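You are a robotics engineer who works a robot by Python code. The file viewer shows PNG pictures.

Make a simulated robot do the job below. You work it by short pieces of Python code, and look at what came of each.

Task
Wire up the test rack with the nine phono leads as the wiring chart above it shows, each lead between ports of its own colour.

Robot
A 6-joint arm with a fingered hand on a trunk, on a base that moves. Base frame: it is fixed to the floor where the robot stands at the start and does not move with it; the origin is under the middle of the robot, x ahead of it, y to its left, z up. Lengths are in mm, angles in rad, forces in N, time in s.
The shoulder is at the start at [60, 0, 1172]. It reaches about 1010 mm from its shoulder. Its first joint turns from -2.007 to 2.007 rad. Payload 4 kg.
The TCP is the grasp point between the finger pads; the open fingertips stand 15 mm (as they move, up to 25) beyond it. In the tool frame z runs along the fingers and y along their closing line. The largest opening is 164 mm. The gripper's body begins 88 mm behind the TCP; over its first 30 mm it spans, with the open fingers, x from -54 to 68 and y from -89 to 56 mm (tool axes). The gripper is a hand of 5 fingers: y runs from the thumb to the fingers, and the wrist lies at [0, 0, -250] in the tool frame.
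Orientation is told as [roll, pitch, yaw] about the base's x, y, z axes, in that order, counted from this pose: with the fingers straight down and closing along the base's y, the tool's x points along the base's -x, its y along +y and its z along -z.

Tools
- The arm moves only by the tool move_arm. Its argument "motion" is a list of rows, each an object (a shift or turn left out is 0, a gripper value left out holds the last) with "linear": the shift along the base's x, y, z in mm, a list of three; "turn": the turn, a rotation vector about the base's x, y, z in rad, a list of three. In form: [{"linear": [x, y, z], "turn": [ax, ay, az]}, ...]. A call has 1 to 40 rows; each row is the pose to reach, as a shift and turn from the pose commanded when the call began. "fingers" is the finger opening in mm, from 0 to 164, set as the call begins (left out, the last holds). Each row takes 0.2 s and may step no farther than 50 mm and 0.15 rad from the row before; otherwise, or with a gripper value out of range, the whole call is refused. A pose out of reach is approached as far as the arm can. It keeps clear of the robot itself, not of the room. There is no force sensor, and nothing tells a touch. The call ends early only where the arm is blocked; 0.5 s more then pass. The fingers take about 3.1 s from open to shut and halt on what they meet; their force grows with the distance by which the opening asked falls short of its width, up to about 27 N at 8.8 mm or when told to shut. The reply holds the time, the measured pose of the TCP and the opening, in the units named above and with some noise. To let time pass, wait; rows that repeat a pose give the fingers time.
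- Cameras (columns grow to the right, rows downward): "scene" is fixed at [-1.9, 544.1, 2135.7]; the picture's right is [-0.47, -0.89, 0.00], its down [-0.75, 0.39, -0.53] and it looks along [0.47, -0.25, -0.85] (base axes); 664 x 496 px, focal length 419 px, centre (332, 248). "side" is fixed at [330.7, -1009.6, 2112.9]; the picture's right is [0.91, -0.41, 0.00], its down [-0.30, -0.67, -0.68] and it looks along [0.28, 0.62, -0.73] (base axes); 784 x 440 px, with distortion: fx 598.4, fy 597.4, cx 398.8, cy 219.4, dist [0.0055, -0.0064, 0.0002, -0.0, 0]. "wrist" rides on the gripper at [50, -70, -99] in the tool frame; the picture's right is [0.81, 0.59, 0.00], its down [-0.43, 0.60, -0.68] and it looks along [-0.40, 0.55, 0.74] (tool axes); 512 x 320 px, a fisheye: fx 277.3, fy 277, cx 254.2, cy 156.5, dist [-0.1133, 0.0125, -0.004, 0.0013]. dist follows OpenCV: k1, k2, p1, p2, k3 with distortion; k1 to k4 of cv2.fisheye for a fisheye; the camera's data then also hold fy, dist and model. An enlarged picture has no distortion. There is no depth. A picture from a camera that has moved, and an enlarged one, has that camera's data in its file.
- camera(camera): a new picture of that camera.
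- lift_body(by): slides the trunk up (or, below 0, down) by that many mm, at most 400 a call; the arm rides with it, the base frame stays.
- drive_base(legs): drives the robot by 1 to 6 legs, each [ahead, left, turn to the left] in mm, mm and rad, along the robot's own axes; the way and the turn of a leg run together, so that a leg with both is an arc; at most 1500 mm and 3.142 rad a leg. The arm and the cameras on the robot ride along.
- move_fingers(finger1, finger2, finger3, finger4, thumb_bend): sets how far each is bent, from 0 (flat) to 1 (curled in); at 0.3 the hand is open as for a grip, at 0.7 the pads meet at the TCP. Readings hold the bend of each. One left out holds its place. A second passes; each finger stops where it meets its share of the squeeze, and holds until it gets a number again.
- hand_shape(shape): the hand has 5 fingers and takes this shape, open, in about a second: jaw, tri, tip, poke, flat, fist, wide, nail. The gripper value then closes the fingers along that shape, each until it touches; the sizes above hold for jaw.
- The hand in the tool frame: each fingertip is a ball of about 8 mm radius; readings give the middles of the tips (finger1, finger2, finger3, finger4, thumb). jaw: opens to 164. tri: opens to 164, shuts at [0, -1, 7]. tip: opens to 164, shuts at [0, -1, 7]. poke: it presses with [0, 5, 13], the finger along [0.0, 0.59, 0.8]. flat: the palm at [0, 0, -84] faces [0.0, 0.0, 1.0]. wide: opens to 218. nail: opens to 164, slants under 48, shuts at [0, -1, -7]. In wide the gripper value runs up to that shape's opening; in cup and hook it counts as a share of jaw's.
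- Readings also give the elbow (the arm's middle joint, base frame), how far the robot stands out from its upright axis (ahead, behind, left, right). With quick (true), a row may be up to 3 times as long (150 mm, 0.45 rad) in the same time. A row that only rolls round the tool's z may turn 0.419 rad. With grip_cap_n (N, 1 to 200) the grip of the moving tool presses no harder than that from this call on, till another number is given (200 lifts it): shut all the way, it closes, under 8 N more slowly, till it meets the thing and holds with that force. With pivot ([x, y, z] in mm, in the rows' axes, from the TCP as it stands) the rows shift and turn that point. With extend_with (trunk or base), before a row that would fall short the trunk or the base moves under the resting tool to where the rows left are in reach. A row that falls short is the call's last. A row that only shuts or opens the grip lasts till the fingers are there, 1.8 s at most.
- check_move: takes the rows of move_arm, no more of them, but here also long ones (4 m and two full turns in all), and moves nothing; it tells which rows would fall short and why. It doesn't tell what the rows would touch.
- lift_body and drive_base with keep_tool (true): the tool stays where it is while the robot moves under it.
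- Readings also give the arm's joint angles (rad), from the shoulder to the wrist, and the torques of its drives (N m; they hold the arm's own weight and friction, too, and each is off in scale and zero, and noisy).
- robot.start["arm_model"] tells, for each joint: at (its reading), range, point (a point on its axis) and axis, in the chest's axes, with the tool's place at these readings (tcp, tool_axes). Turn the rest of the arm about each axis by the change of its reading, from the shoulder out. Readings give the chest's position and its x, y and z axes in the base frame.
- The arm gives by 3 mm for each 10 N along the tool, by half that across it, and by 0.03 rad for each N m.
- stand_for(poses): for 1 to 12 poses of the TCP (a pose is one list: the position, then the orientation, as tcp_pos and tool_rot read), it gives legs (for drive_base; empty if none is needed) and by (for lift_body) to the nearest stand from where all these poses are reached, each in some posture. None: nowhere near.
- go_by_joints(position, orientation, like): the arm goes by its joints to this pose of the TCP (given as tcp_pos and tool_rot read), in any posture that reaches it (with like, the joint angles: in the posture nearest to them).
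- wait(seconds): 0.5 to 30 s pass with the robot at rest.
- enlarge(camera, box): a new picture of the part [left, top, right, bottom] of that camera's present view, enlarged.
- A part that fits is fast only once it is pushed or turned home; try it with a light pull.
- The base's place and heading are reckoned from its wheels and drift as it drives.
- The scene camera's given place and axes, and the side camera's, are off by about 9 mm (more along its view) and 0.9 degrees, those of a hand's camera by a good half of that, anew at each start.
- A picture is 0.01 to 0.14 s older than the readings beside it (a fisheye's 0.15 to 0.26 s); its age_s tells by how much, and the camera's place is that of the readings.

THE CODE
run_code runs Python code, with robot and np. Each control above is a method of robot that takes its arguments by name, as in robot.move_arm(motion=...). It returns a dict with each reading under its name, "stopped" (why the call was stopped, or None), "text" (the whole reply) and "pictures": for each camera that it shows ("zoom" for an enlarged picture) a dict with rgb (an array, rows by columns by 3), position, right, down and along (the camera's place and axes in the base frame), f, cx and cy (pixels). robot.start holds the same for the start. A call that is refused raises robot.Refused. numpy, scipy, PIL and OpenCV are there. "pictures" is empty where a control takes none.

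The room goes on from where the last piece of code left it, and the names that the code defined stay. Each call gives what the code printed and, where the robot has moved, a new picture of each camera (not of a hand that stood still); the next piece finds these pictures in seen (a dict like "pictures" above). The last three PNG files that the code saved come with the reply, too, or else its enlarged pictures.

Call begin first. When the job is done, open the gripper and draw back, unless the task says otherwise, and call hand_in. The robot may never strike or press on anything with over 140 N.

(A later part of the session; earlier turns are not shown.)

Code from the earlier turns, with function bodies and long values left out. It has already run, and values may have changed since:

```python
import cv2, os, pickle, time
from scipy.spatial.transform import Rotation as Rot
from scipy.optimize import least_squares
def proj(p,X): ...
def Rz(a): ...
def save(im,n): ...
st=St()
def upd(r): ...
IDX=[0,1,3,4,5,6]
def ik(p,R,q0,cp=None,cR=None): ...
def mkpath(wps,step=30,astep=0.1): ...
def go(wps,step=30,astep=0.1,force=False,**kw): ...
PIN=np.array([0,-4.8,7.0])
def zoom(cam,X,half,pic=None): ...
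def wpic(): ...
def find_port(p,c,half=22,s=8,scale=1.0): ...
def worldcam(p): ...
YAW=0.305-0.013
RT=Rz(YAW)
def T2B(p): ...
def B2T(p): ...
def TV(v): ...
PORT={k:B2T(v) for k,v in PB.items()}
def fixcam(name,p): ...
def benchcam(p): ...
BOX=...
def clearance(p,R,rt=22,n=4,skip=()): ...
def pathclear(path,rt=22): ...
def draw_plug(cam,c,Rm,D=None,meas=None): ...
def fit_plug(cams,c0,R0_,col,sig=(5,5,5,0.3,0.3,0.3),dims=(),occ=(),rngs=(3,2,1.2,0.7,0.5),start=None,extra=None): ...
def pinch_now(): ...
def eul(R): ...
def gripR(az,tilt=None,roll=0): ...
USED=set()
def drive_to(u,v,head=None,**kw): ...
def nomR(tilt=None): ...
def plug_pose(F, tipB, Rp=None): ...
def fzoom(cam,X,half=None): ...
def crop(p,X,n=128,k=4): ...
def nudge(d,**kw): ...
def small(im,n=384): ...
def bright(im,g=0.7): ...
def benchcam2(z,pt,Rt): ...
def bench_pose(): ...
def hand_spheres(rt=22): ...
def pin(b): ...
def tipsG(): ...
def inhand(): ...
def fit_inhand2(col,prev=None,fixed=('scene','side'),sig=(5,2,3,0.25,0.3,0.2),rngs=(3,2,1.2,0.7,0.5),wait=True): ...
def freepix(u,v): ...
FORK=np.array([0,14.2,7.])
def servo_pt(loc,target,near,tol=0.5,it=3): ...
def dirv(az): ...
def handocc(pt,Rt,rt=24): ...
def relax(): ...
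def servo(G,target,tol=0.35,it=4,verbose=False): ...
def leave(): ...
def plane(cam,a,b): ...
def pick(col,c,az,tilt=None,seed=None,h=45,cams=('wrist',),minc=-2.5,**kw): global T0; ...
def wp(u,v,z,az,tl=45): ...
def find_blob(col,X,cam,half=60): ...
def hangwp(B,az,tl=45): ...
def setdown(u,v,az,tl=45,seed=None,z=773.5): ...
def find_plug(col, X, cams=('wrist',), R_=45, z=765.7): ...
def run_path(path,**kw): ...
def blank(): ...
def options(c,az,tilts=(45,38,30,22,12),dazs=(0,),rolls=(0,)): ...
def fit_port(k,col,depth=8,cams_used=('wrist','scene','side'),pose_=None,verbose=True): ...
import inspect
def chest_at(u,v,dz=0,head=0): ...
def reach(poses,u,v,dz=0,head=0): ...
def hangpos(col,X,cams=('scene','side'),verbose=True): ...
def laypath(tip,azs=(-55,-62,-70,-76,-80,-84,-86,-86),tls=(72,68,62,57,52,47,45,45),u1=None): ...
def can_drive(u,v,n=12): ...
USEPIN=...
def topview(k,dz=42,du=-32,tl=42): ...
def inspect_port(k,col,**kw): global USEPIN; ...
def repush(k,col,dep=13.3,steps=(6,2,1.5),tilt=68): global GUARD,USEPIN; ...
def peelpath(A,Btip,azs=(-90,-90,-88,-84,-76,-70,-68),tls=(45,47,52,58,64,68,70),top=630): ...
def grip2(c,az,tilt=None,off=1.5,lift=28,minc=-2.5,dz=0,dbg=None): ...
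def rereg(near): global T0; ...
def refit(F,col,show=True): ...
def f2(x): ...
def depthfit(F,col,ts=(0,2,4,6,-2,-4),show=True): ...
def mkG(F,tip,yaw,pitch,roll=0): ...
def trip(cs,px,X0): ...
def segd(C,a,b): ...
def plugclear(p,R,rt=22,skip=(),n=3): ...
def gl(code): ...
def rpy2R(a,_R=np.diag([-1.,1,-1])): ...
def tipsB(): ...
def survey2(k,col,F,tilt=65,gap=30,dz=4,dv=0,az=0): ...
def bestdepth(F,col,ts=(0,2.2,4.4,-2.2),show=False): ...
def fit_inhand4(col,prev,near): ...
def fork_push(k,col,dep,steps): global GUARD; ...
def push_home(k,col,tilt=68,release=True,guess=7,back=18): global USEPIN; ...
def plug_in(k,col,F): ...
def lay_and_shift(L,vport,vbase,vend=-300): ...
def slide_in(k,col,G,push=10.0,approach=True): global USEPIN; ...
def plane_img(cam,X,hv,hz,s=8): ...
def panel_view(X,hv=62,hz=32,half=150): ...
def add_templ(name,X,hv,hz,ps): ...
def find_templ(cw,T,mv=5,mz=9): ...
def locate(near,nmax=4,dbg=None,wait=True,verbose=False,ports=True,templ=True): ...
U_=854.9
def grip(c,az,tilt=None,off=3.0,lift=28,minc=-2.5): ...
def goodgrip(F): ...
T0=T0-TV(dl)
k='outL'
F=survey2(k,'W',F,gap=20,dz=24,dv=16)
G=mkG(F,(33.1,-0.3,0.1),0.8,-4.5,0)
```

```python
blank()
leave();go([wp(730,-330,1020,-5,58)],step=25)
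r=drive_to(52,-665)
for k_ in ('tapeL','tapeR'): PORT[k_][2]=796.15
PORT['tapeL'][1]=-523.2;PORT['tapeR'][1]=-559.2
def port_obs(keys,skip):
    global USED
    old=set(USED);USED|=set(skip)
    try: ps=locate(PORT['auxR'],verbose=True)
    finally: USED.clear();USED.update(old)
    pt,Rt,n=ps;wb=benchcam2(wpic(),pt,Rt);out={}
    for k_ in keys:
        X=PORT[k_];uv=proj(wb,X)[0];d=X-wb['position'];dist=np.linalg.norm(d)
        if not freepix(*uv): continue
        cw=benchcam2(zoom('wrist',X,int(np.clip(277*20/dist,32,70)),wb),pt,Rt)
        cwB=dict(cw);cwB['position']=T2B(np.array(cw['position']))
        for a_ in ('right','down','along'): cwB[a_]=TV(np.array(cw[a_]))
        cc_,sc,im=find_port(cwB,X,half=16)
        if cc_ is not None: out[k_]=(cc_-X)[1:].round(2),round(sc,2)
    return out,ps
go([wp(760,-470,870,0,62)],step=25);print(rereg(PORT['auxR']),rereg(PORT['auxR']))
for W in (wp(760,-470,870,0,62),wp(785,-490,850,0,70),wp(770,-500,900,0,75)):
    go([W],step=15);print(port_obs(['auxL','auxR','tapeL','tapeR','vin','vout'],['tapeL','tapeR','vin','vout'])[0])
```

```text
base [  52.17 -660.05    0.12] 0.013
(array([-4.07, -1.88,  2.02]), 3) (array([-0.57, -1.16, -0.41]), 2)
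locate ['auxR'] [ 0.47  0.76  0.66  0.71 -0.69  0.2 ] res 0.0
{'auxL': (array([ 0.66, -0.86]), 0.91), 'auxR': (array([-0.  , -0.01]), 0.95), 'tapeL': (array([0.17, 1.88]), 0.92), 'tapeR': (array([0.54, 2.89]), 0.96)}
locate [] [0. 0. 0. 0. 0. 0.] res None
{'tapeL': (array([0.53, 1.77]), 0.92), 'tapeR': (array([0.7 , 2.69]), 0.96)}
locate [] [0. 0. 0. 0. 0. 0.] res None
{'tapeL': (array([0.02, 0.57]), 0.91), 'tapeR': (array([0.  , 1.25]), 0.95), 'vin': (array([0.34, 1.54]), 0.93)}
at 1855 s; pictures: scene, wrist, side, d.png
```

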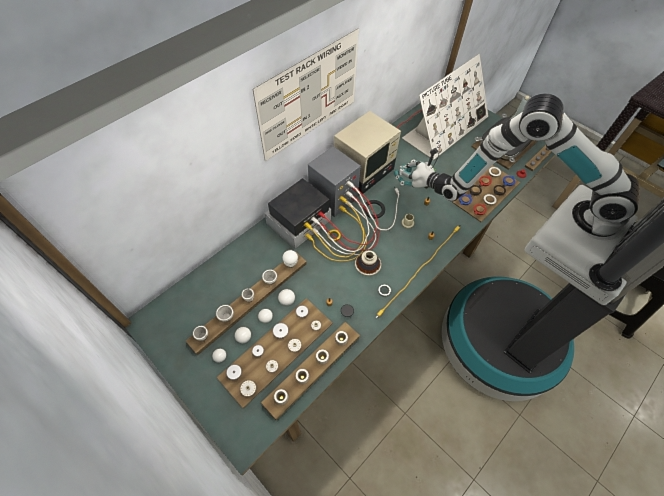

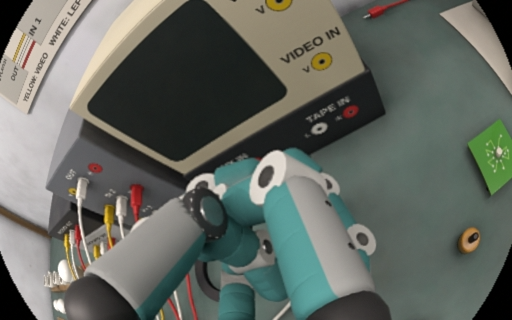

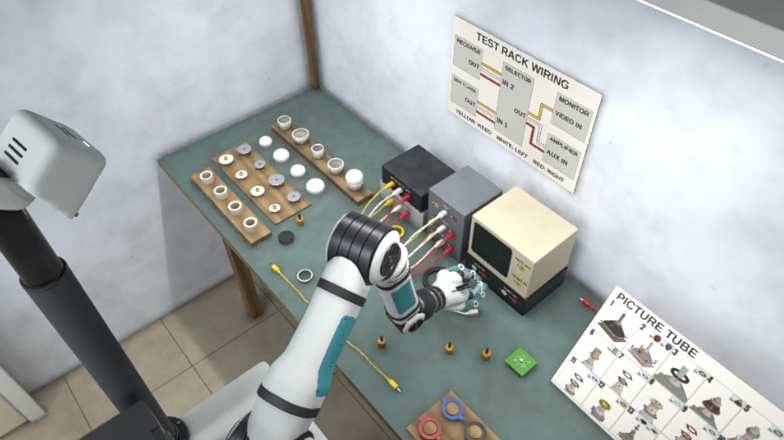

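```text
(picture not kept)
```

```python
blank()
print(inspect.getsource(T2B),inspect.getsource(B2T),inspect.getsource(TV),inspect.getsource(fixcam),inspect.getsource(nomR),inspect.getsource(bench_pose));print(RT,YAW,T0)
def rays_now(keys):
    upd(robot.wait(seconds=0.5));wb=benchcam(wpic());obs=[]
    for k_ in keys:
        X=PORT[k_];uv=proj(wb,X)[0];d=X-wb['position'];dist=np.linalg.norm(d)
        if k_ in USED or not freepix(*uv) or dist>300 or d[0]/dist<0.17 or d@wb['along']/dist<0.5: continue
        zw=worldcam(zoom('wrist',X,int(np.clip(277*20/dist,32,70)),wb));cc_,sc,im=find_port(zw,X,half=16)
        if cc_ is not None and sc>0.85:
            o=B2T(np.array(zw['position']));obs.append((k_,o,(cc_-o)/np.linalg.norm(cc_-o)))
    return obs
OB=[]
for W in (wp(770,-500,930,0,80),wp(750,-430,880,-5,62),wp(790,-420,840,0,60),wp(790,-520,830,0,60),wp(805,-545,900,0,62)):
    assert clearance(*W,27)[0][1]>15;go([W],step=20);o=rays_now(['auxL','auxR','tapeL','tapeR','vin','vout','outR']);OB+=o;print([x[0] for x in o])
```

```text
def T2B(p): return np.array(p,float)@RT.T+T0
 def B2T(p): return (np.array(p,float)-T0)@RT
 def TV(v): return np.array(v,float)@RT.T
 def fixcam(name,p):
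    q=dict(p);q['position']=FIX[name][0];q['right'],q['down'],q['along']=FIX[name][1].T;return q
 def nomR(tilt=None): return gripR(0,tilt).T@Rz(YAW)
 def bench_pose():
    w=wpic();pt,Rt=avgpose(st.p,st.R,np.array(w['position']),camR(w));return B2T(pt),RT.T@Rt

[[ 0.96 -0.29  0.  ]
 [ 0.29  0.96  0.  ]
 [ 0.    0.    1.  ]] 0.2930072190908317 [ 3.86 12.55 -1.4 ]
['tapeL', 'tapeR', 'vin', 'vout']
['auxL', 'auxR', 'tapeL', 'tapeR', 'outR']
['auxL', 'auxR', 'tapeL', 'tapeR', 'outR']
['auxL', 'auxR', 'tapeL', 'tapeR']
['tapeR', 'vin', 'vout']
at 1864 s; pictures: scene, wrist, side, d.png
```

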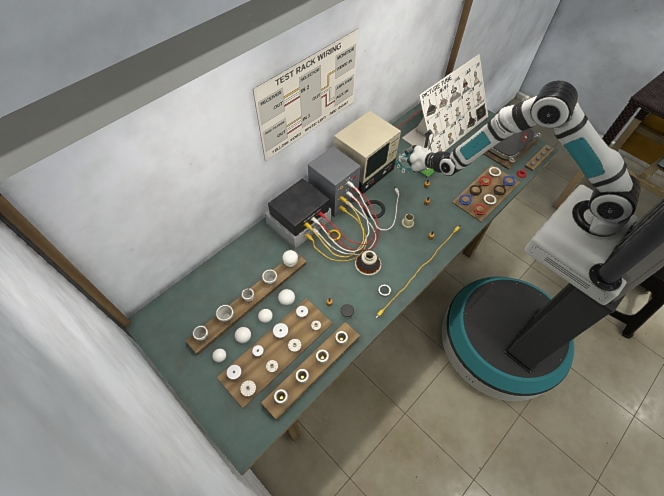

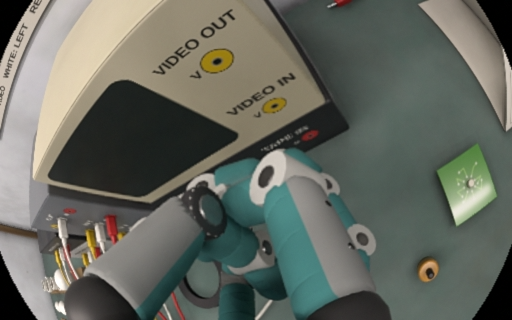

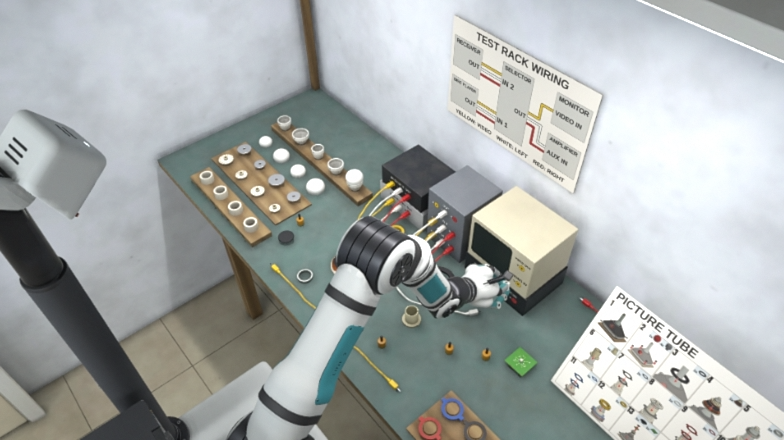

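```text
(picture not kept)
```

```python
blank()
vi=[];orig=[]
for k_,o,d in OB:
    j=[i for i,x in enumerate(orig) if np.linalg.norm(x-o)<8]
    if not j: orig.append(o);j=[len(orig)-1]
    vi.append(j[0])
piv=np.array([855,-480,0.]);free=['vin','vout','tapeL','tapeR']
def unpack(x):
    PT_={k_:PORT[k_]+x[4+3*i:7+3*i] for i,k_ in enumerate(free)};return Rz(x[0]/1000),x[1:4],PT_,x[16:].reshape(-1,6)
def fba(x):
    Rr,t,PT_,cv=unpack(x);res=[]
    for (k_,o,d),j in zip(OB,vi):
        o2=Rr@(o-piv)+piv+t+cv[j,:3];d2=Rot.from_rotvec(cv[j,3:]/1000).as_matrix()@Rr@d;v=PT_.get(k_,PORT[k_])-o2;res.append((v-d2*(v@d2))/0.12)
    res.append(x[4:16]/np.array([1.5,1.5,1.5,1.5,1.5,1.5,0.1,0.4,0.1,0.1,0.4,0.1]));res.append((cv/np.array([.5,.5,.5,2,2,2])).ravel());return np.concatenate(res)
s=least_squares(fba,np.zeros(16+6*len(orig)),loss='soft_l1');Rr,t,PT_,cv=unpack(s.x)
print('yaw mrad',s.x[0],'t',t,{k_:v_.round(2) for k_,v_ in PT_.items()},np.abs(s.fun[:3*len(OB)]).max()*0.12);print(cv.round(2))
```

```text
yaw mrad -16.768111795120006 t [-0.02  0.48 -0.67] {'vin': array([ 855.07, -558.57,  870.31]), 'vout': array([ 855.21, -558.4 ,  935.33]), 'tapeL': array([ 854.9 , -522.72,  796.16]), 'tapeR': array([ 854.92, -558.73,  796.17])} 0.04006567345712142
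[[ 0.05 -0.42 -0.91  0.11 -0.13 -1.01]
 [-0.27  0.24 -0.33  0.53  0.83 -0.12]
 [ 0.12  0.74  0.03  0.92 -1.23  0.56]
 [ 0.05 -0.65  0.31 -0.64 -0.62  0.03]
 [ 0.03  0.09  0.78 -0.43  0.28  0.12]]
at 1864 s; pictures: d.png
```

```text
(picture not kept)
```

```python
blank()
def apply_reg(dyaw,t,piv):
    global YAW,RT,T0
    Rr=Rz(dyaw);b=piv+t-Rr@piv;YAW=YAW-dyaw;RT=Rz(YAW);T0=T0-RT@b
assert np.allclose(RT,Rz(YAW),atol=1e-6)
pn=pinch_now();apply_reg(s.x[0]/1000,t,piv);print(pn,pinch_now(),B2T([*st.base[:2],0]),st.base[2]-YAW)
for k_ in free: PORT[k_]=PT_[k_].copy();PORT[k_][0]=854.95
go([wp(790,-540,885,0,68)],step=15)
imv,ps=panel_view(np.array([U_,-550.,885.]),40,30,110)
add_templ('vIN',(U_,-573,889.7),12,6,ps)
go([wp(790,-480,860,0,68),wp(792,-420,825,0,68)],step=15)
ima,ps=panel_view(np.array([U_,-430.,805.]),40,30,110)
save(np.hstack([imv,ima]),'d.png')
```

```text
[ 804.96 -544.03  900.96] [ 803.88 -542.7   900.3 ] [  45.49 -648.45    0.73] -0.003775330885951722
locate ['vin', 'vout', 'tapeR'] [ 0.26  0.45  0.26 -1.5  -1.09  0.17] res 0.02
locate ['auxR', 'auxL', 'tapeL', 'tapeR'] [ 0.58  0.65 -0.44  1.75 -0.1  -0.84] res 0.03
at 1868 s; pictures: scene, wrist, side, d.png
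```

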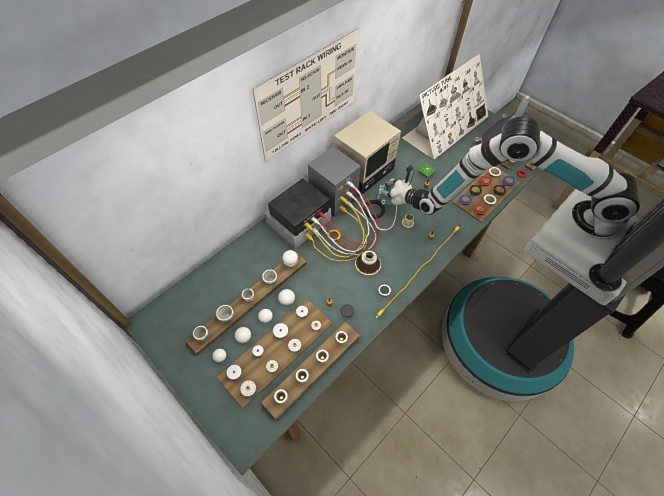

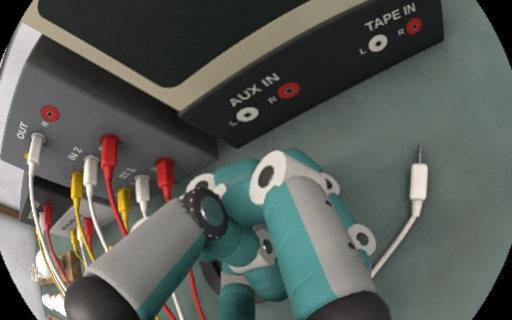

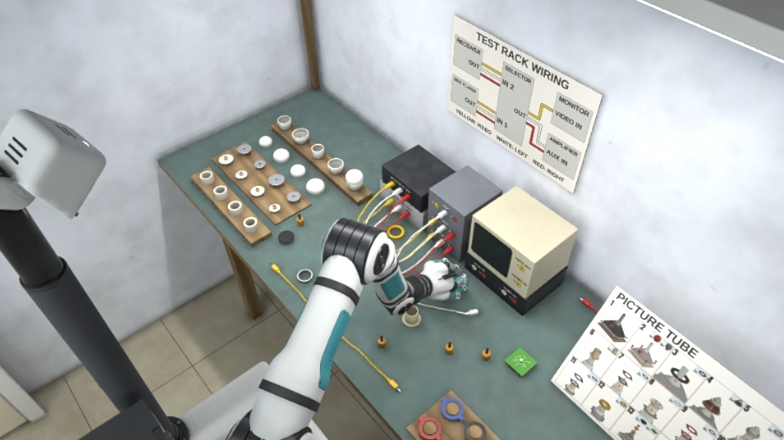

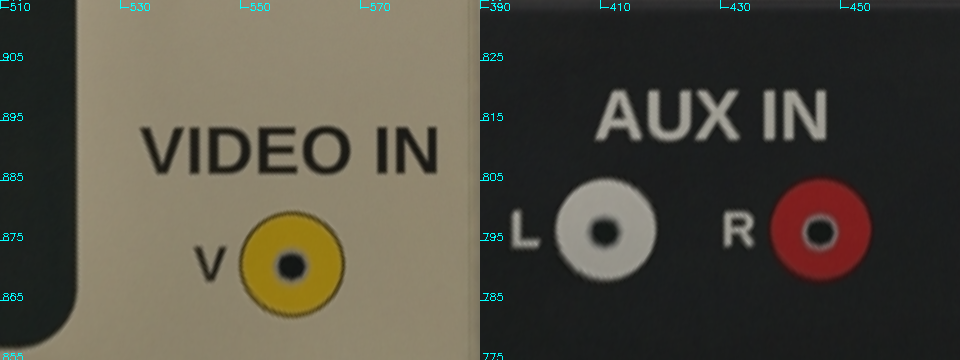

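```python
blank()
add_templ('aAUX',(U_,-421.2,815.8),13.3,5.8,ps);add_templ('aIN',(U_,-442.5,815.8),7.3,5.8,ps)
go([wp(770,-460,850,-15,52),wp(742,-492,820,-30,45)],step=15);upd(robot.wait(seconds=0.5))
F=find_plug('W',(763,-505),cams=('wrist',),R_=25);c=F['c'].copy();c[2]=765.7;options(c,F['az'],tilts=(45,));assert F['good']>45
grip(c,F['az'],off=3.5)
F2=fit_inhand2('W',None,fixed=());save(np.hstack([F['img'],small(F2['img'],256)]),'d.png');F=F2;print(goodgrip(F))
```

```text
coarse 0.82 [ 765.  -503.   765.7] -18
plug [ 762.67 -502.47  765.88] ypr [-27.58  -0.57  -1.91] [61] 57
45 0 0 [('ringB', 40.4), ('sleeve', 43.0)] [(array([-0.42,  1.08,  1.58, -1.69,  0.59, -0.71]), 0.82)]
sag [0.45 1.2  0.75]
tightened
tips [-11.3 -17.2   8.8  11.7 -11.8   9. ] -> [-13.3 -12.1   6.2  10.1 -20.    7. ] gap 24.7
 wrist only: tip [29.25 -6.41  4.79] [-13.15  -6.28  14.61] 38 37
in hand: centre-mid [ 3.92 -2.26  0.71] tip [29.25 -6.41  4.79] yaw,pitch(down+),roll [-13.15  -6.28  14.61] n [38] 37
False
at 1884 s; pictures: scene, wrist, side, d.png
```

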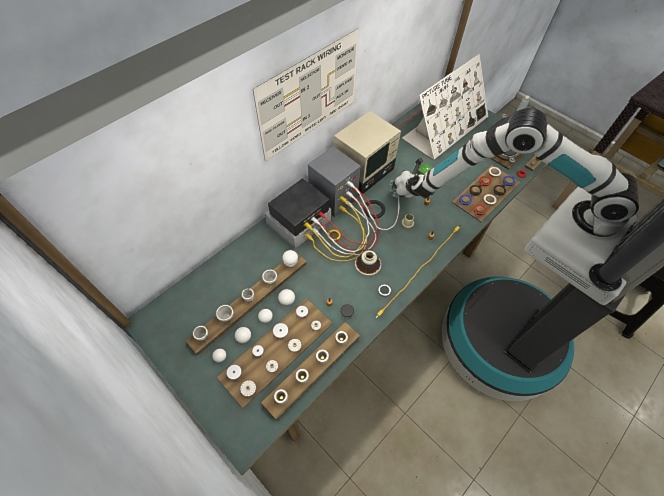

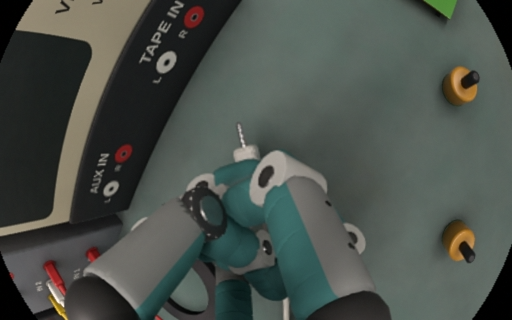

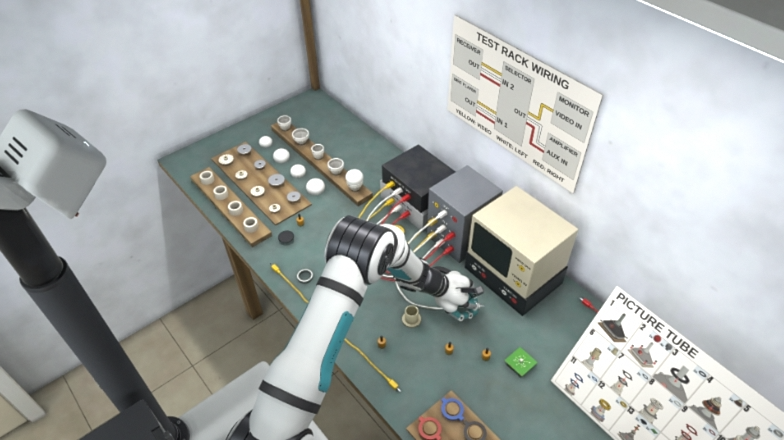

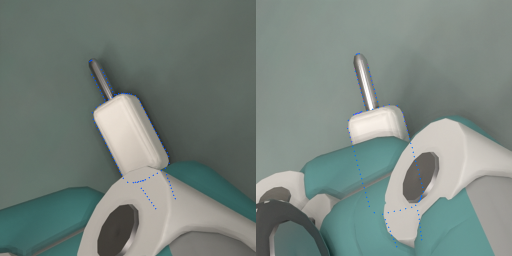

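```python
blank()
def regrip(col,u,v,az,off=3.5,z=772):
    setdown(u,v,az,z=z)
    F=find_plug(col,np.array([u,v])+4*dirv(np.radians(az))[:2],cams=('wrist',),R_=25);c=F['c'].copy();c[2]=765.7;assert F['good']>42
    grip(c,F['az'],off=off)
    F2=fit_inhand2(col,None,fixed=());save(np.hstack([F['img'],small(F2['img'],256)]),'d.png');print(goodgrip(F2));return F2
F=regrip('W',772,-497,-30)
```

```text
coarse 0.87 [ 778.96 -500.5   765.7 ] -36
plug [ 776.92 -499.1   765.78] ypr [-40.12  -0.83  -1.95] [72] 67
sag [-0.91  0.08  0.86]
tightened
tips [-12.3 -17.    8.7  10.8 -15.8   9. ] -> [-12.3 -12.2   6.7  13.1 -12.6   6.8] gap 25.4
 wrist only: tip [33.41 -3.16  6.6 ] [-0.37 -6.54  5.96] 39 39
in hand: centre-mid [ 4.74 -2.6  -0.07] tip [33.41 -3.16  6.6 ] yaw,pitch(down+),roll [-0.37 -6.54  5.96] n [39] 39
True
at 1904 s; pictures: scene, wrist, side, d.png
```

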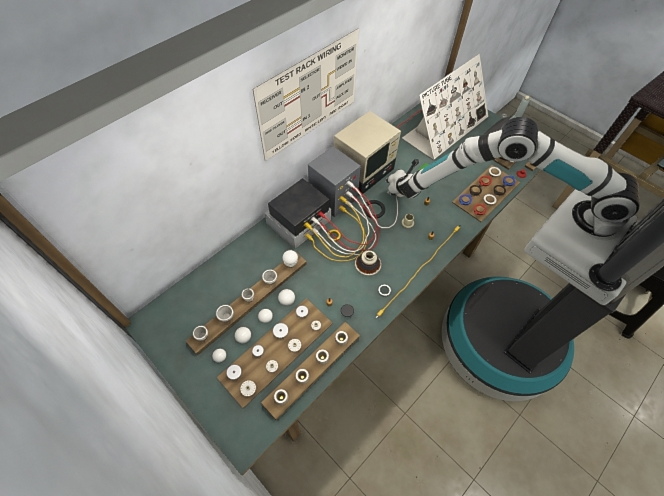

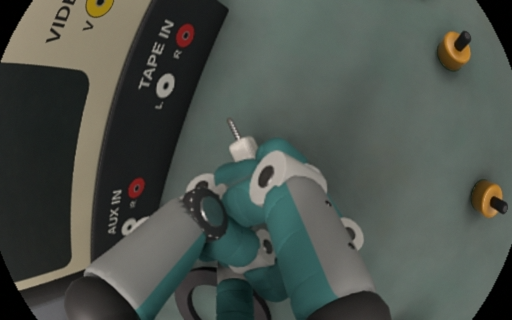

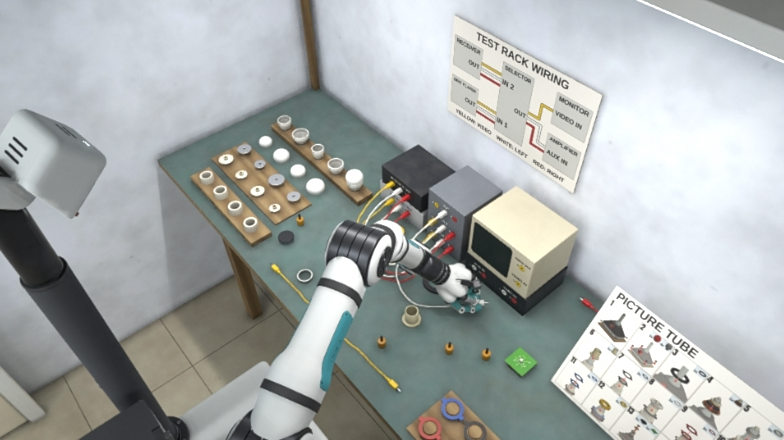

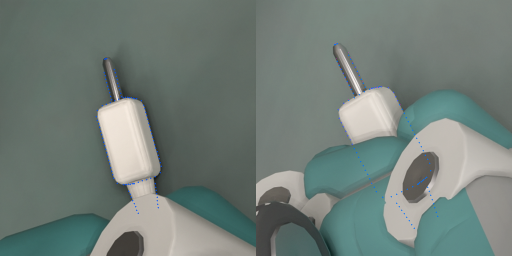

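```python
blank()
k='auxL';P=PORT[k]
W=[wp(795,-475,822,-22,52),wp(795,-430,822,-4,60)];print(pathclear(mkpath(W),18))
go(W,step=12,astep=0.07);print(rereg(P))
F=fit_inhand2('W',None,fixed=())
F=survey2(k,'W',F,gap=26,dz=10,dv=-14);save(F['img'],'d.png')
```

```text
[('table', 34.0), ('ringB', 43.8), ('mon', 45.9)]
(array([0.83, 0.39, 0.5 ]), 4)
 wrist only: tip [32.91 -5.32 11.16] [ -4.14 -13.44   9.39] 40 38
in hand: centre-mid [ 4.84 -3.13  1.47] tip [32.91 -5.32 11.16] yaw,pitch(down+),roll [ -4.14 -13.44   9.39] n [40] 38
Traceback (most recent call last):
  File "code222", line 7, in <module>
    F=survey2(k,'W',F,gap=26,dz=10,dv=-14);save(F['img'],'d.png')
  File "code168", line 10, in survey2
    pc=pathclear(mkpath([(p,R)]),18);assert pc[0][1]>5,pc
                                            ^^^^^^^^^^
AssertionError: [('ringB', 4.4), ('table', 14.4), ('sleeve', 21.0)]
at 1908 s; pictures: scene, wrist, side, d.png
```

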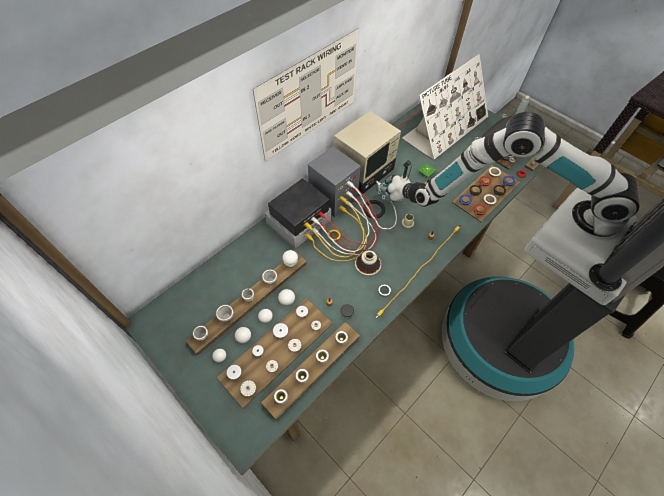

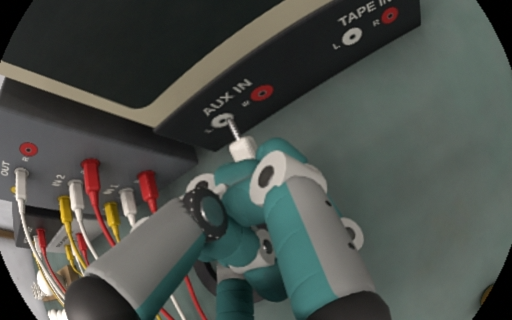

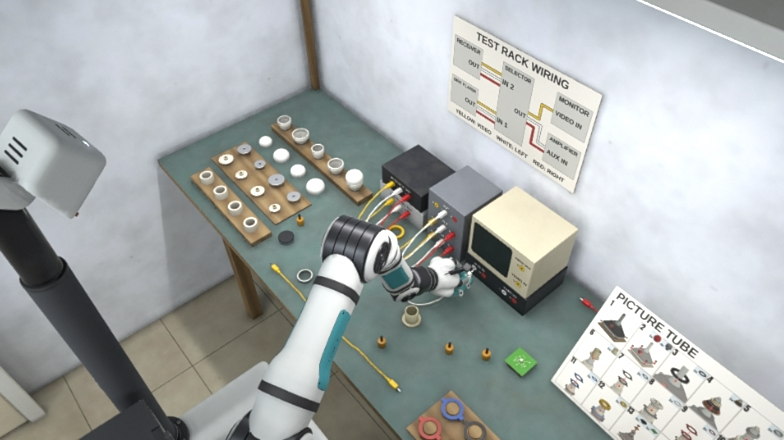

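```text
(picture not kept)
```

```python
blank()
F=survey2(k,'W',F,gap=28,dz=16,dv=-58);save(F['img'],'d.png')
```

```text
ports 4 drift [-0.3  -0.33 -1.12] | centre-mid [ 5.63 -1.27 -2.98] tip [34.26 -2.53  3.85] ypr [-1.95 -6.89  2.72] n [38, 36, 25] 61
    0 [34.28 -2.52  3.88] [-1.93 -6.96  2.85] 58 [38, 36, 25]
    2.2 [34.29 -1.6   1.75] [ 0.29 -1.95  1.27] 52 [38, 35, 28]
    4.4 [32.13 -6.02 11.71] [-1.7  -6.82 12.23] 40 [38, 0, 32]
    -2.2 [34.22 -2.52  3.87] [-1.88 -6.8   2.7 ] 60 [38, 36, 26]
best: tip [34.22 -2.52  3.87] ypr [-1.88 -6.8   2.7 ] 60 [38, 36, 26]
at 1910 s; pictures: scene, wrist, side, d.png
```

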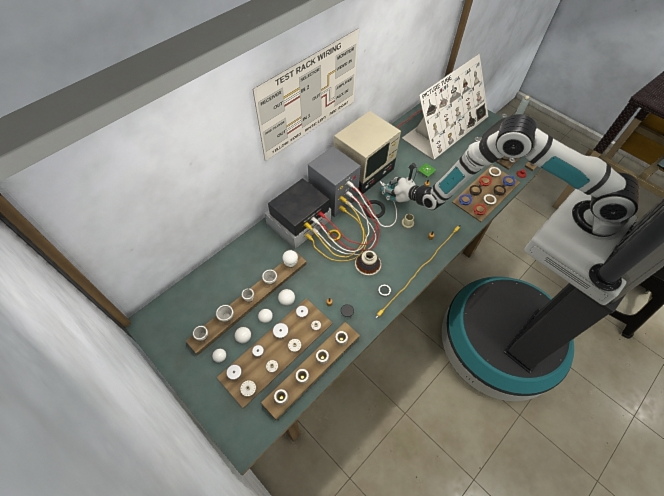

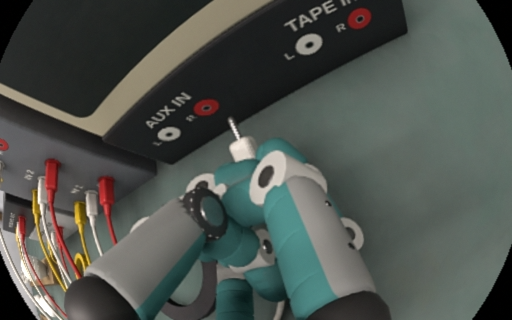

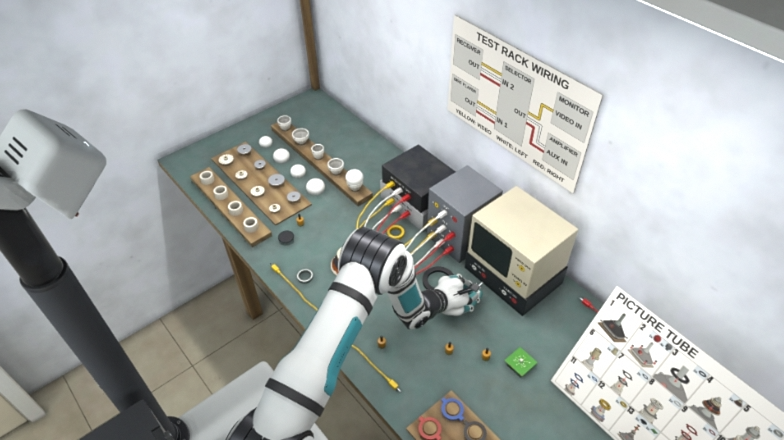

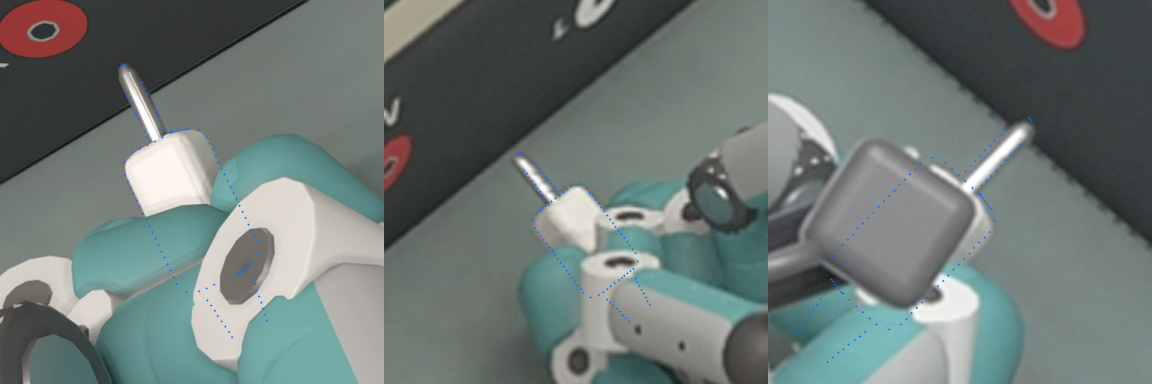

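```python
blank()
G=mkG(F,(34.3,-2.3,3.3),-1.3,-5.5,0)
R_=gripR(0,np.radians(68));print(clearance(T2B(P+[-40,0,0.3])-R_@FORK,R_,24),clearance(*plug_pose(G,P+[10,0,0]),18))
R_=gripR(0,np.radians(55));go([(T2B(P+[-22,-10,14])-R_@G['tip'],R_)],step=12)
Fq=plug_in(k,'W',G)
```

```text
[('ringB', 8.0), ('table', 18.0), ('sleeve', 29.5), ('mon', 33.6)] [('mon', 2.7), ('ringB', 24.8), ('sel', 24.8), ('table', 29.4)]
servo ports 3 err [ 0.9  -0.13  0.04]
tip shift in picture [-0.03  0.66  0.28] 35
servo ports 3 err [ 0.13 -0.48 -0.21]
tip shift in picture [0.05 0.12 0.06] 35
auxL depth 3.9 ypr [-1.  0. -3.] 10 / 11
hand-model tip [ 9.15  2.24 -0.91] [-10.6 -11.2   5.5  12.  -11.    5.9]
Traceback (most recent call last):
  File "code224", line 6, in <module>
    Fq=plug_in(k,'W',G)
  File "code170", line 42, in plug_in
    assert Fq['depth']>5.5,'not in'
           ^^^^^^^^^^^^^^^
AssertionError: not in
at 1921 s; pictures: scene, wrist, side, d.png
```

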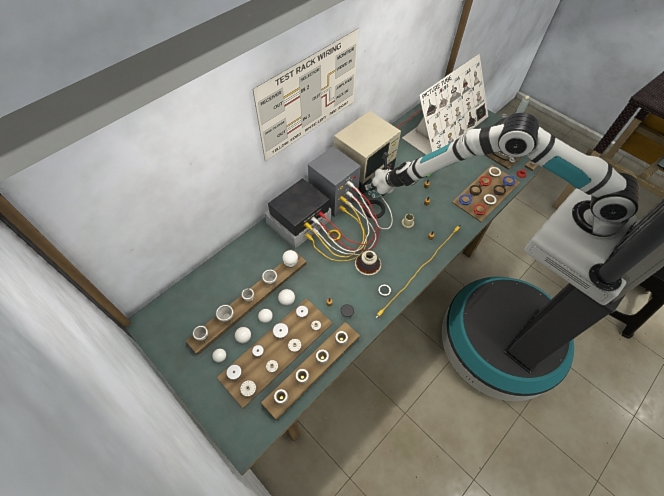

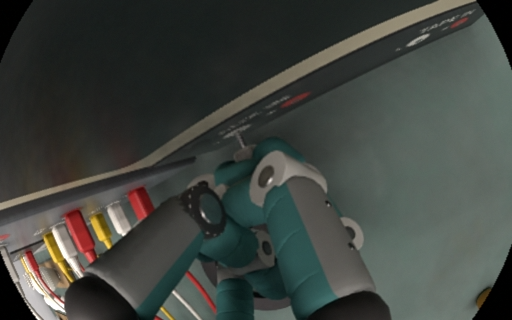

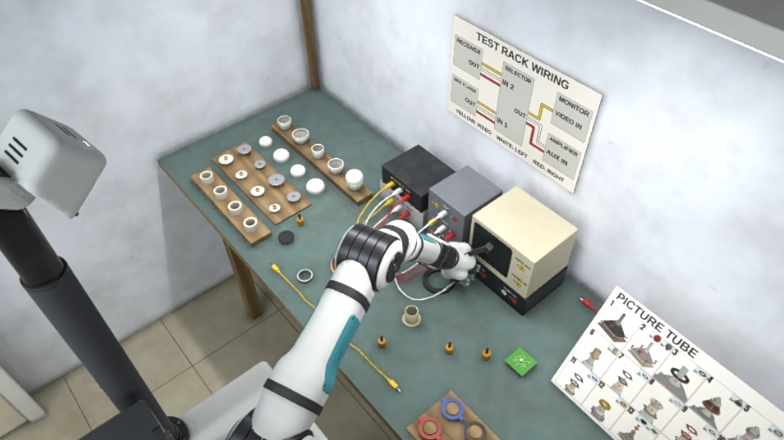

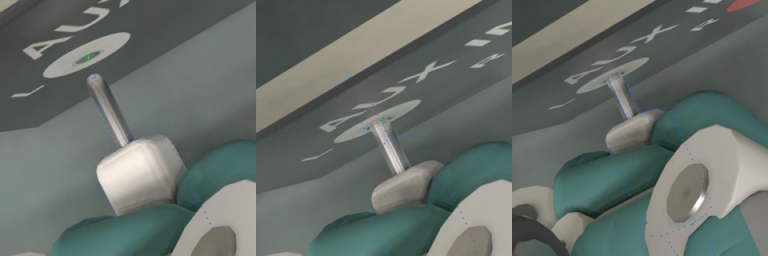

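```python
blank()
def fit_shallow(k,col,depth=3.5,cams_used=('wrist','scene','side')):
    pt,Rt,n=locate(PORT[k]);X=PORT[k]+[depth-25.4,0,0];cams=[]
    for cn in cams_used:
        if cn=='wrist': wb=benchcam2(wpic(),pt,Rt);cams.append(benchcam2(zoom('wrist',X+[2,0,0],52,wb),pt,Rt))
        else: cams.append(crop(fzoom(cn,X),X))
    occ=handocc(pt,Rt,26)
    def extra(c,Rm):
        a=Rm[:,0];m=c+a*(PORT[k][0]+1.5-c[0])/a[0];return (m-PORT[k])[1:]/0.25
    best=None
    for dx,pi_ in ((0,0),(0,-0.1),(0,-0.2),(2,-0.1),(-1.5,-0.1)):
        F=fit_plug(cams,X,np.eye(3),col,sig=(6,3,4,0.3,0.15,0.1),occ=occ,rngs=(2,1.2,0.7,0.5),extra=extra,start=np.r_[dx,0,pi_*23,0,pi_,0])
        if best is None or F['good']>best['good']: best=F
    F=best;F['depth']=(F['c']+F['R']@[25.4,0,0])[0]-PORT[k][0]
    F['img']=np.hstack([bright(draw_plug(c_,F['c'],F['R'],meas=m)) for c_,m in zip(cams,F['M'])])
    print(k,'depth',round(F['depth'],1),'ypr',eul(F['R']).round(),F['good'],'/',[len(m) for m in F['M']],'boot',F['c']+F['R']@[-21.5,0,0]-PORT[k]);return F
pin(0.605);upd(robot.wait(seconds=0.6));nudge([-12,0,1],step=6);nudge([-12,0,2],step=6)
R_=gripR(0,np.radians(62));go([(T2B(P+[-52,0,4])-R_@FORK,R_)],astep=0.05,step=8)
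Fq=fit_shallow(k,'W');save(Fq['img'],'d.png');print(FORK,tipsB()-P)
```

```text
auxL depth 4.0 ypr [ 2. -4. -5.] 106 / [67, 52, 52] boot [-42.82  -1.76  -3.3 ]
[ 0.  14.2  7. ] [[-55.19 -16.15  -2.64]
 [-54.92  18.45  -3.34]]
at 1927 s; pictures: scene, wrist, side, d.png
```

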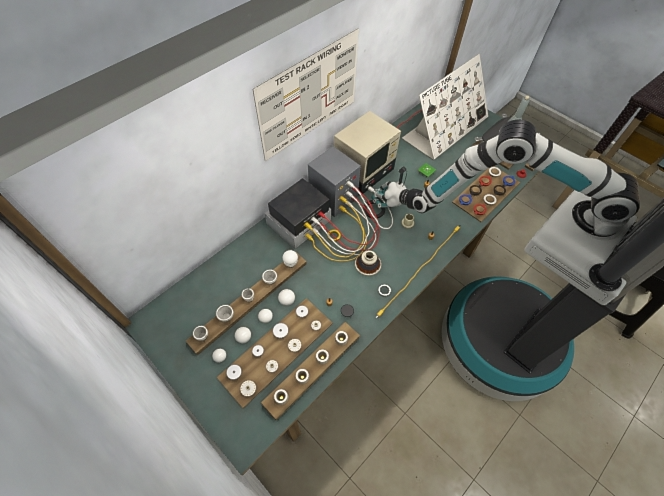

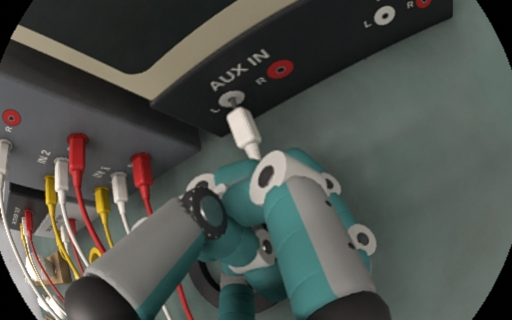

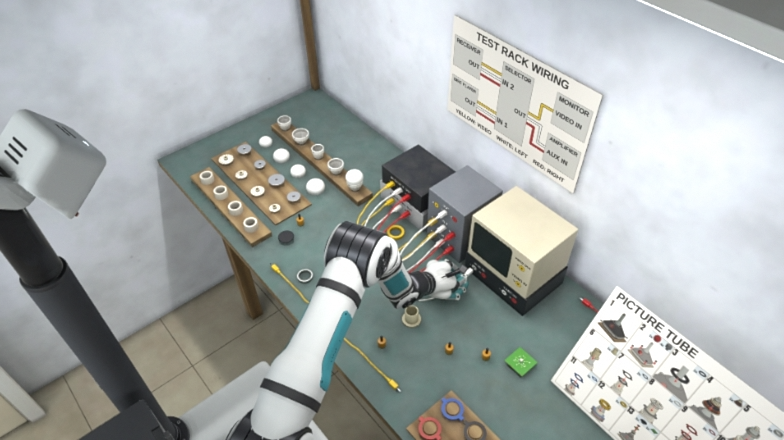

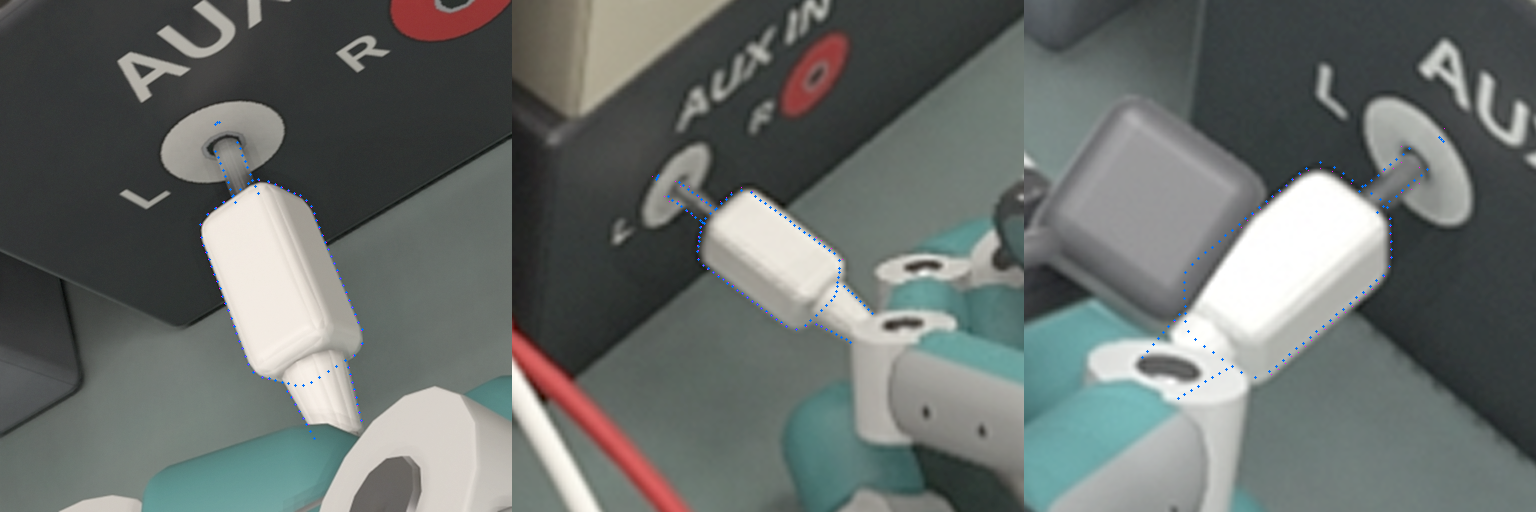

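```python
blank()
def push_shallow(k,col,Fq,tilt=66):
    global USEPIN
    P=PORT[k];bt=Fq['c']+Fq['R']@[-21.5,0,0];tg=bt.copy();tg[1:]=0.7*bt[1:]+0.3*P[1:];dep=Fq['depth']
    R=gripR(0,np.radians(tilt));cl=clearance(T2B(tg)-R@FORK,R,24);assert cl[0][1]>2,cl
    USEPIN=False
    try:
        pin(0.615);go([(T2B(tg+[-2,0,1])-R@FORK,R)],astep=0.06,step=6);servo_pt(FORK,tg,P)
        for b_ in (0.64,0.66): pin(b_)
        g=np.linalg.norm(st.tips[1]-st.tips[2]);F1=fit_port(k,col,dep,('wrist',));print('gap',g,tipsG());ims=[small(F1['img'],256)];save(ims[0],'d.png')
        assert g>15.5 and F1['good']>25
        nudge([2,*(P[1:]-tg[1:]+[0,0.3])],step=1.5);nudge([max(0.5,5.3-dep),0,0.2],step=2)
        Fq=fork_push(k,col,dep,(8,3,2,2,2,2));ims.append(small(Fq['img'],256))
        pin(0.605);upd(robot.wait(seconds=0.5));nudge([-6,0,2],step=6)
        Fq=fit_port(k,col,12,('wrist',));ims.append(small(Fq['img'],256))
        if 12.6<Fq['depth']<15 and Fq['good']>=35: USED.add(k);print('HOME',k)
        else: print('NOT SURE',k)
        save(np.hstack(ims),'d.png');return Fq
    finally: USEPIN=True
Fq=push_shallow(k,'W',Fq)
```

```text
auxL depth 3.7 ypr [ 3.  1. -5.] 47 / 47
gap 18.606719216455115 [ -9.5 -12.1   6.3   9.1 -11.7   6. ]
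auxL depth 9.0 ypr [  3.   1. -11.] 46 / 47
  pushed 8 fork [-36.9   -0.52  -0.97] [ -9.6 -12.2   7.8   9.7 -13.2   7.1] j1,j6 [1.72 2.6 ]
auxL depth 13.4 ypr [  2.   1. -14.] 42 / 44
  pushed 11 fork [-32.78  -0.51  -0.11] [ -9.6 -12.2   7.8   9.7 -13.2   7.1] j1,j6 [1.59 2.58]
auxL depth 13.4 ypr [  2.   2. -13.] 64 / 66
HOME auxL
at 1943 s; pictures: scene, wrist, side, d.png
```

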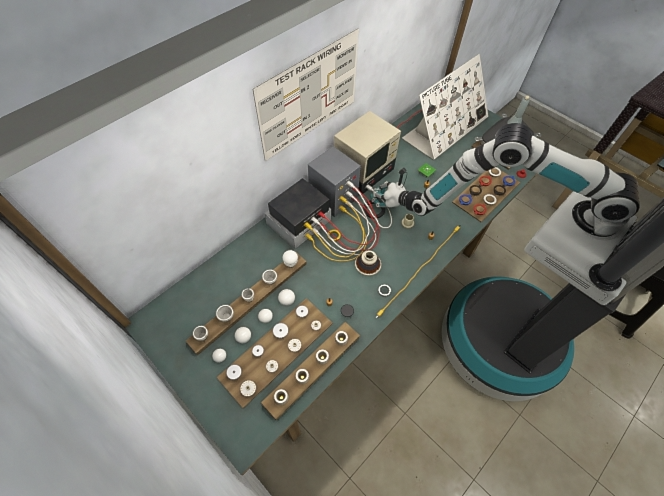

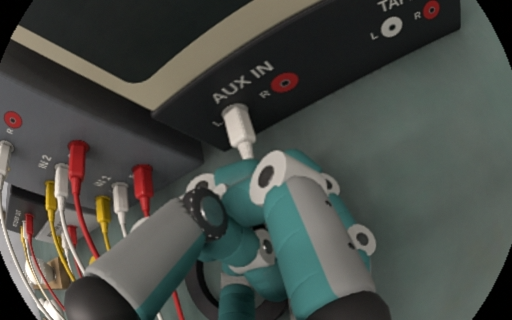

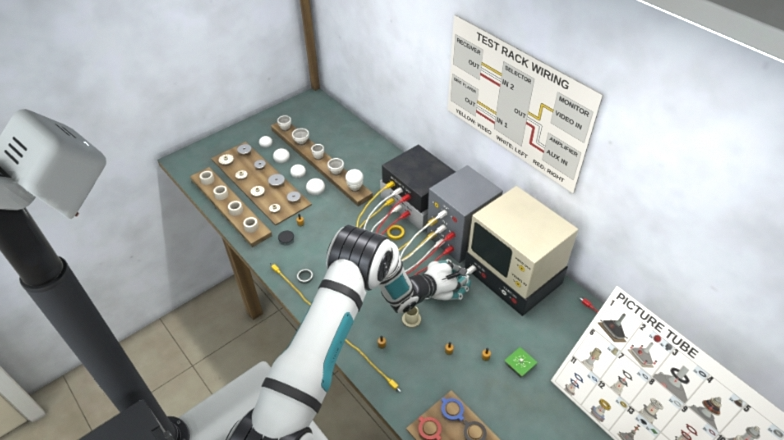

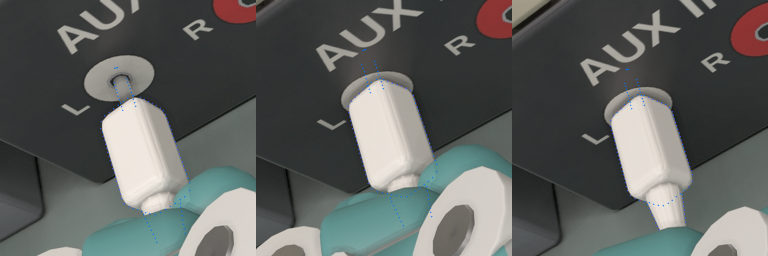

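```python
blank()
leave();go([wp(740,-500,960,-8,50),wp(680,-640,1080,-12,45)],step=25)
BOX.pop('sign',None)
SG0=np.array([758,-769,760.]);SG1=np.array([912,-777,1031.])
def signdist(C):
    e1=(SG1-SG0);Lh=np.linalg.norm(e1);e1/=Lh;e2=np.array([0,-1.,0]);e2=e2-e1*(e1@e2);e2/=np.linalg.norm(e2)
    a=np.clip((C-SG0)@e1,0,Lh);b=np.clip((C-SG0)@e2,0,420);return np.linalg.norm(C-SG0-a[:,None]*e1-b[:,None]*e2,axis=1)-3
def boxdist(C,b):
    u0,u1,v0,v1,zt=b;d=np.stack([np.maximum(u0-C[:,0],C[:,0]-u1),np.maximum(v0-C[:,1],C[:,1]-v1),C[:,2]-zt],1);return np.linalg.norm(np.maximum(d,0),axis=1)+np.minimum(d.max(1),0)
def armclear(p,R,q,cp,cR,rt=16):
    S=hand_spheres(rt);C=B2T(p+S[:,:3]@R.T);rad=S[:,3].copy();rad[rad==52]=60
    a=q[1]+0.11;el=B2T(cp+cR@(np.array([59.4,0,0.4])+355*np.array([np.sin(a)*np.cos(-q[0]),np.sin(a)*np.sin(-q[0]),np.cos(a)])));wr=B2T(p-R@[0,0,250])
    A=np.array([el+(wr-el)*t for t in np.linspace(0,1,9)]);C=np.vstack([C,A,A[:6]+[0,0,35]]);rad=np.r_[rad,np.full(9,55),np.full(6,55)]
    return dict(sign=round(float((signdist(C)-rad).min()),1),mon=round(float((boxdist(C,BOX['mon'])-rad).min()),1),wall=round(float((1058-C[:,0]-rad).min()),1))
def plancheck(W,u,v,seed=None,rt=16):
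    cp,cR=chest_at(u,v,0,st.base[2]-YAW);q=np.array(seed if seed is not None else st.q,float)
    for p,R in W:
        q,e,m=ik(p,R,q,cp,cR);print(B2T(p+R@PIN).round(),q[IDX].round(2),round(float(e),3),round(float(m),2),armclear(p,R,q,cp,cR,rt),[x for x in clearance(p,R,rt,4) if x[0] not in('table','mon','wall')][:1])
WD=[wp(960,-680,1100,-5,32),wp(975,-685,860,-5,32),wp(1018,-716,767,-5,32),wp(990,-695,767,-5,32),wp(965,-672,767,-5,32),wp(900,-672,767,-5,32),wp(845,-668,767,-5,32),wp(815,-630,767,-5,32),wp(790,-590,767,-5,32),wp(765,-555,767,-5,32)]
plancheck(WD,200,-640,seed=[0,0.9,0,1.3,-0.3,0.4,-2.5])
```

```text
[ 960. -680. 1100.] [ 0.05  0.48  1.54 -0.03  0.56 -3.09] 0.0 -0.09 {'sign': 105.4, 'mon': 139.8, 'wall': 63.8} [('sel', 328.5)]
[ 975. -685.  860.] [ 0.06  0.88  1.54 -0.08  0.16 -3.04] 0.0 -0.04 {'sign': 44.6, 'mon': 28.6, 'wall': 48.8} [('signfoot', 113.7)]
[1018. -716.  767.] [ 0.1   1.18  1.23  0.06  0.17 -3.22] 0.0 -0.22 {'sign': 7.7, 'mon': 52.1, 'wall': 5.8} [('signfoot', 34.5)]
[ 990. -695.  767.] [ 0.07  1.11  1.38 -0.06  0.09 -3.07] 0.0 -0.07 {'sign': 30.2, 'mon': 31.5, 'wall': 33.8} [('signfoot', 46.1)]
[ 965. -672.  767.] [ 0.04  1.06  1.49 -0.72  0.04 -2.38] 0.0 0.62 {'sign': 58.0, 'mon': 10.0, 'wall': 58.8} [('signfoot', 67.2)]
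[ 900. -672.  767.] [ 0.04  0.96  1.74 -2.96  0.12 -0.14] 0.0 -0.1 {'sign': 47.0, 'mon': 15.8, 'wall': 123.8} [('green', 60.8)]
[ 845. -668.  767.] [ 0.04  0.89  1.93 -3.04  0.24 -0.06] 0.0 -0.18 {'sign': 24.4, 'mon': 22.9, 'wall': 178.8} [('green', 14.2)]
[ 815. -630.  767.] [-0.04  0.85  2.03 -2.91  0.3  -0.11] 0.0 -0.05 {'sign': 60.5, 'mon': 24.5, 'wall': 208.8} [('green', 4.1)]
[ 790. -590.  767.] [-0.14  0.83  2.09 -2.78  0.35 -0.14] 0.0 0.08 {'sign': 103.9, 'mon': 47.0, 'wall': 233.8} [('pot3', 21.4)]
[ 765. -555.  767.] [-0.24  0.82  2.15 -2.68  0.39 -0.15] 0.0 0.18 {'sign': 143.5, 'mon': 58.9, 'wall': 258.8} [('pot3', 22.0)]
at 1948 s; pictures: scene, wrist, side, d.png
```

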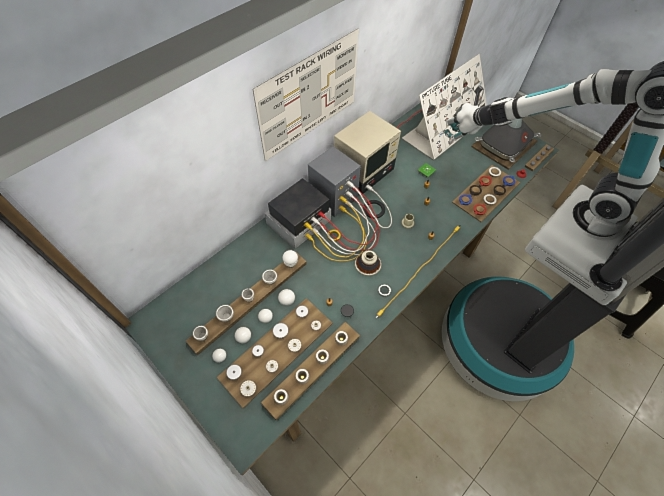

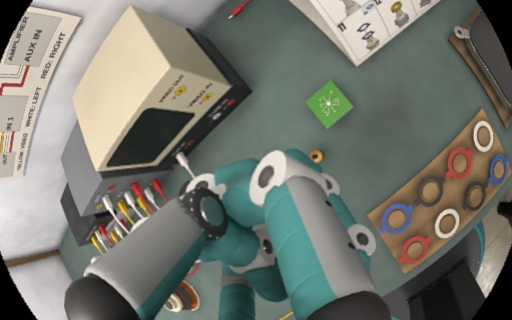

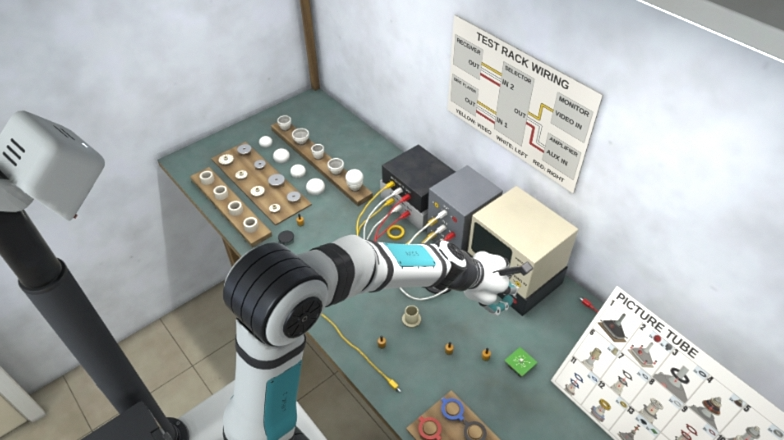

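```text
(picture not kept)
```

```python
import inspect
a=robot.camera(camera='scene')['pictures']['scene']['rgb'];b=robot.camera(camera='side')['pictures']['side']['rgb'];c=robot.camera(camera='wrist')['pictures']['wrist']['rgb']
save(cv2.resize(a,None,fx=1.6,fy=1.6,interpolation=cv2.INTER_CUBIC),'a.png');save(cv2.resize(b,None,fx=1.6,fy=1.6,interpolation=cv2.INTER_CUBIC),'b.png');save(cv2.resize(c,None,fx=2,fy=2,interpolation=cv2.INTER_CUBIC),'d.png')
```

```text
at 1948 s; pictures: a.png, b.png, d.png
```

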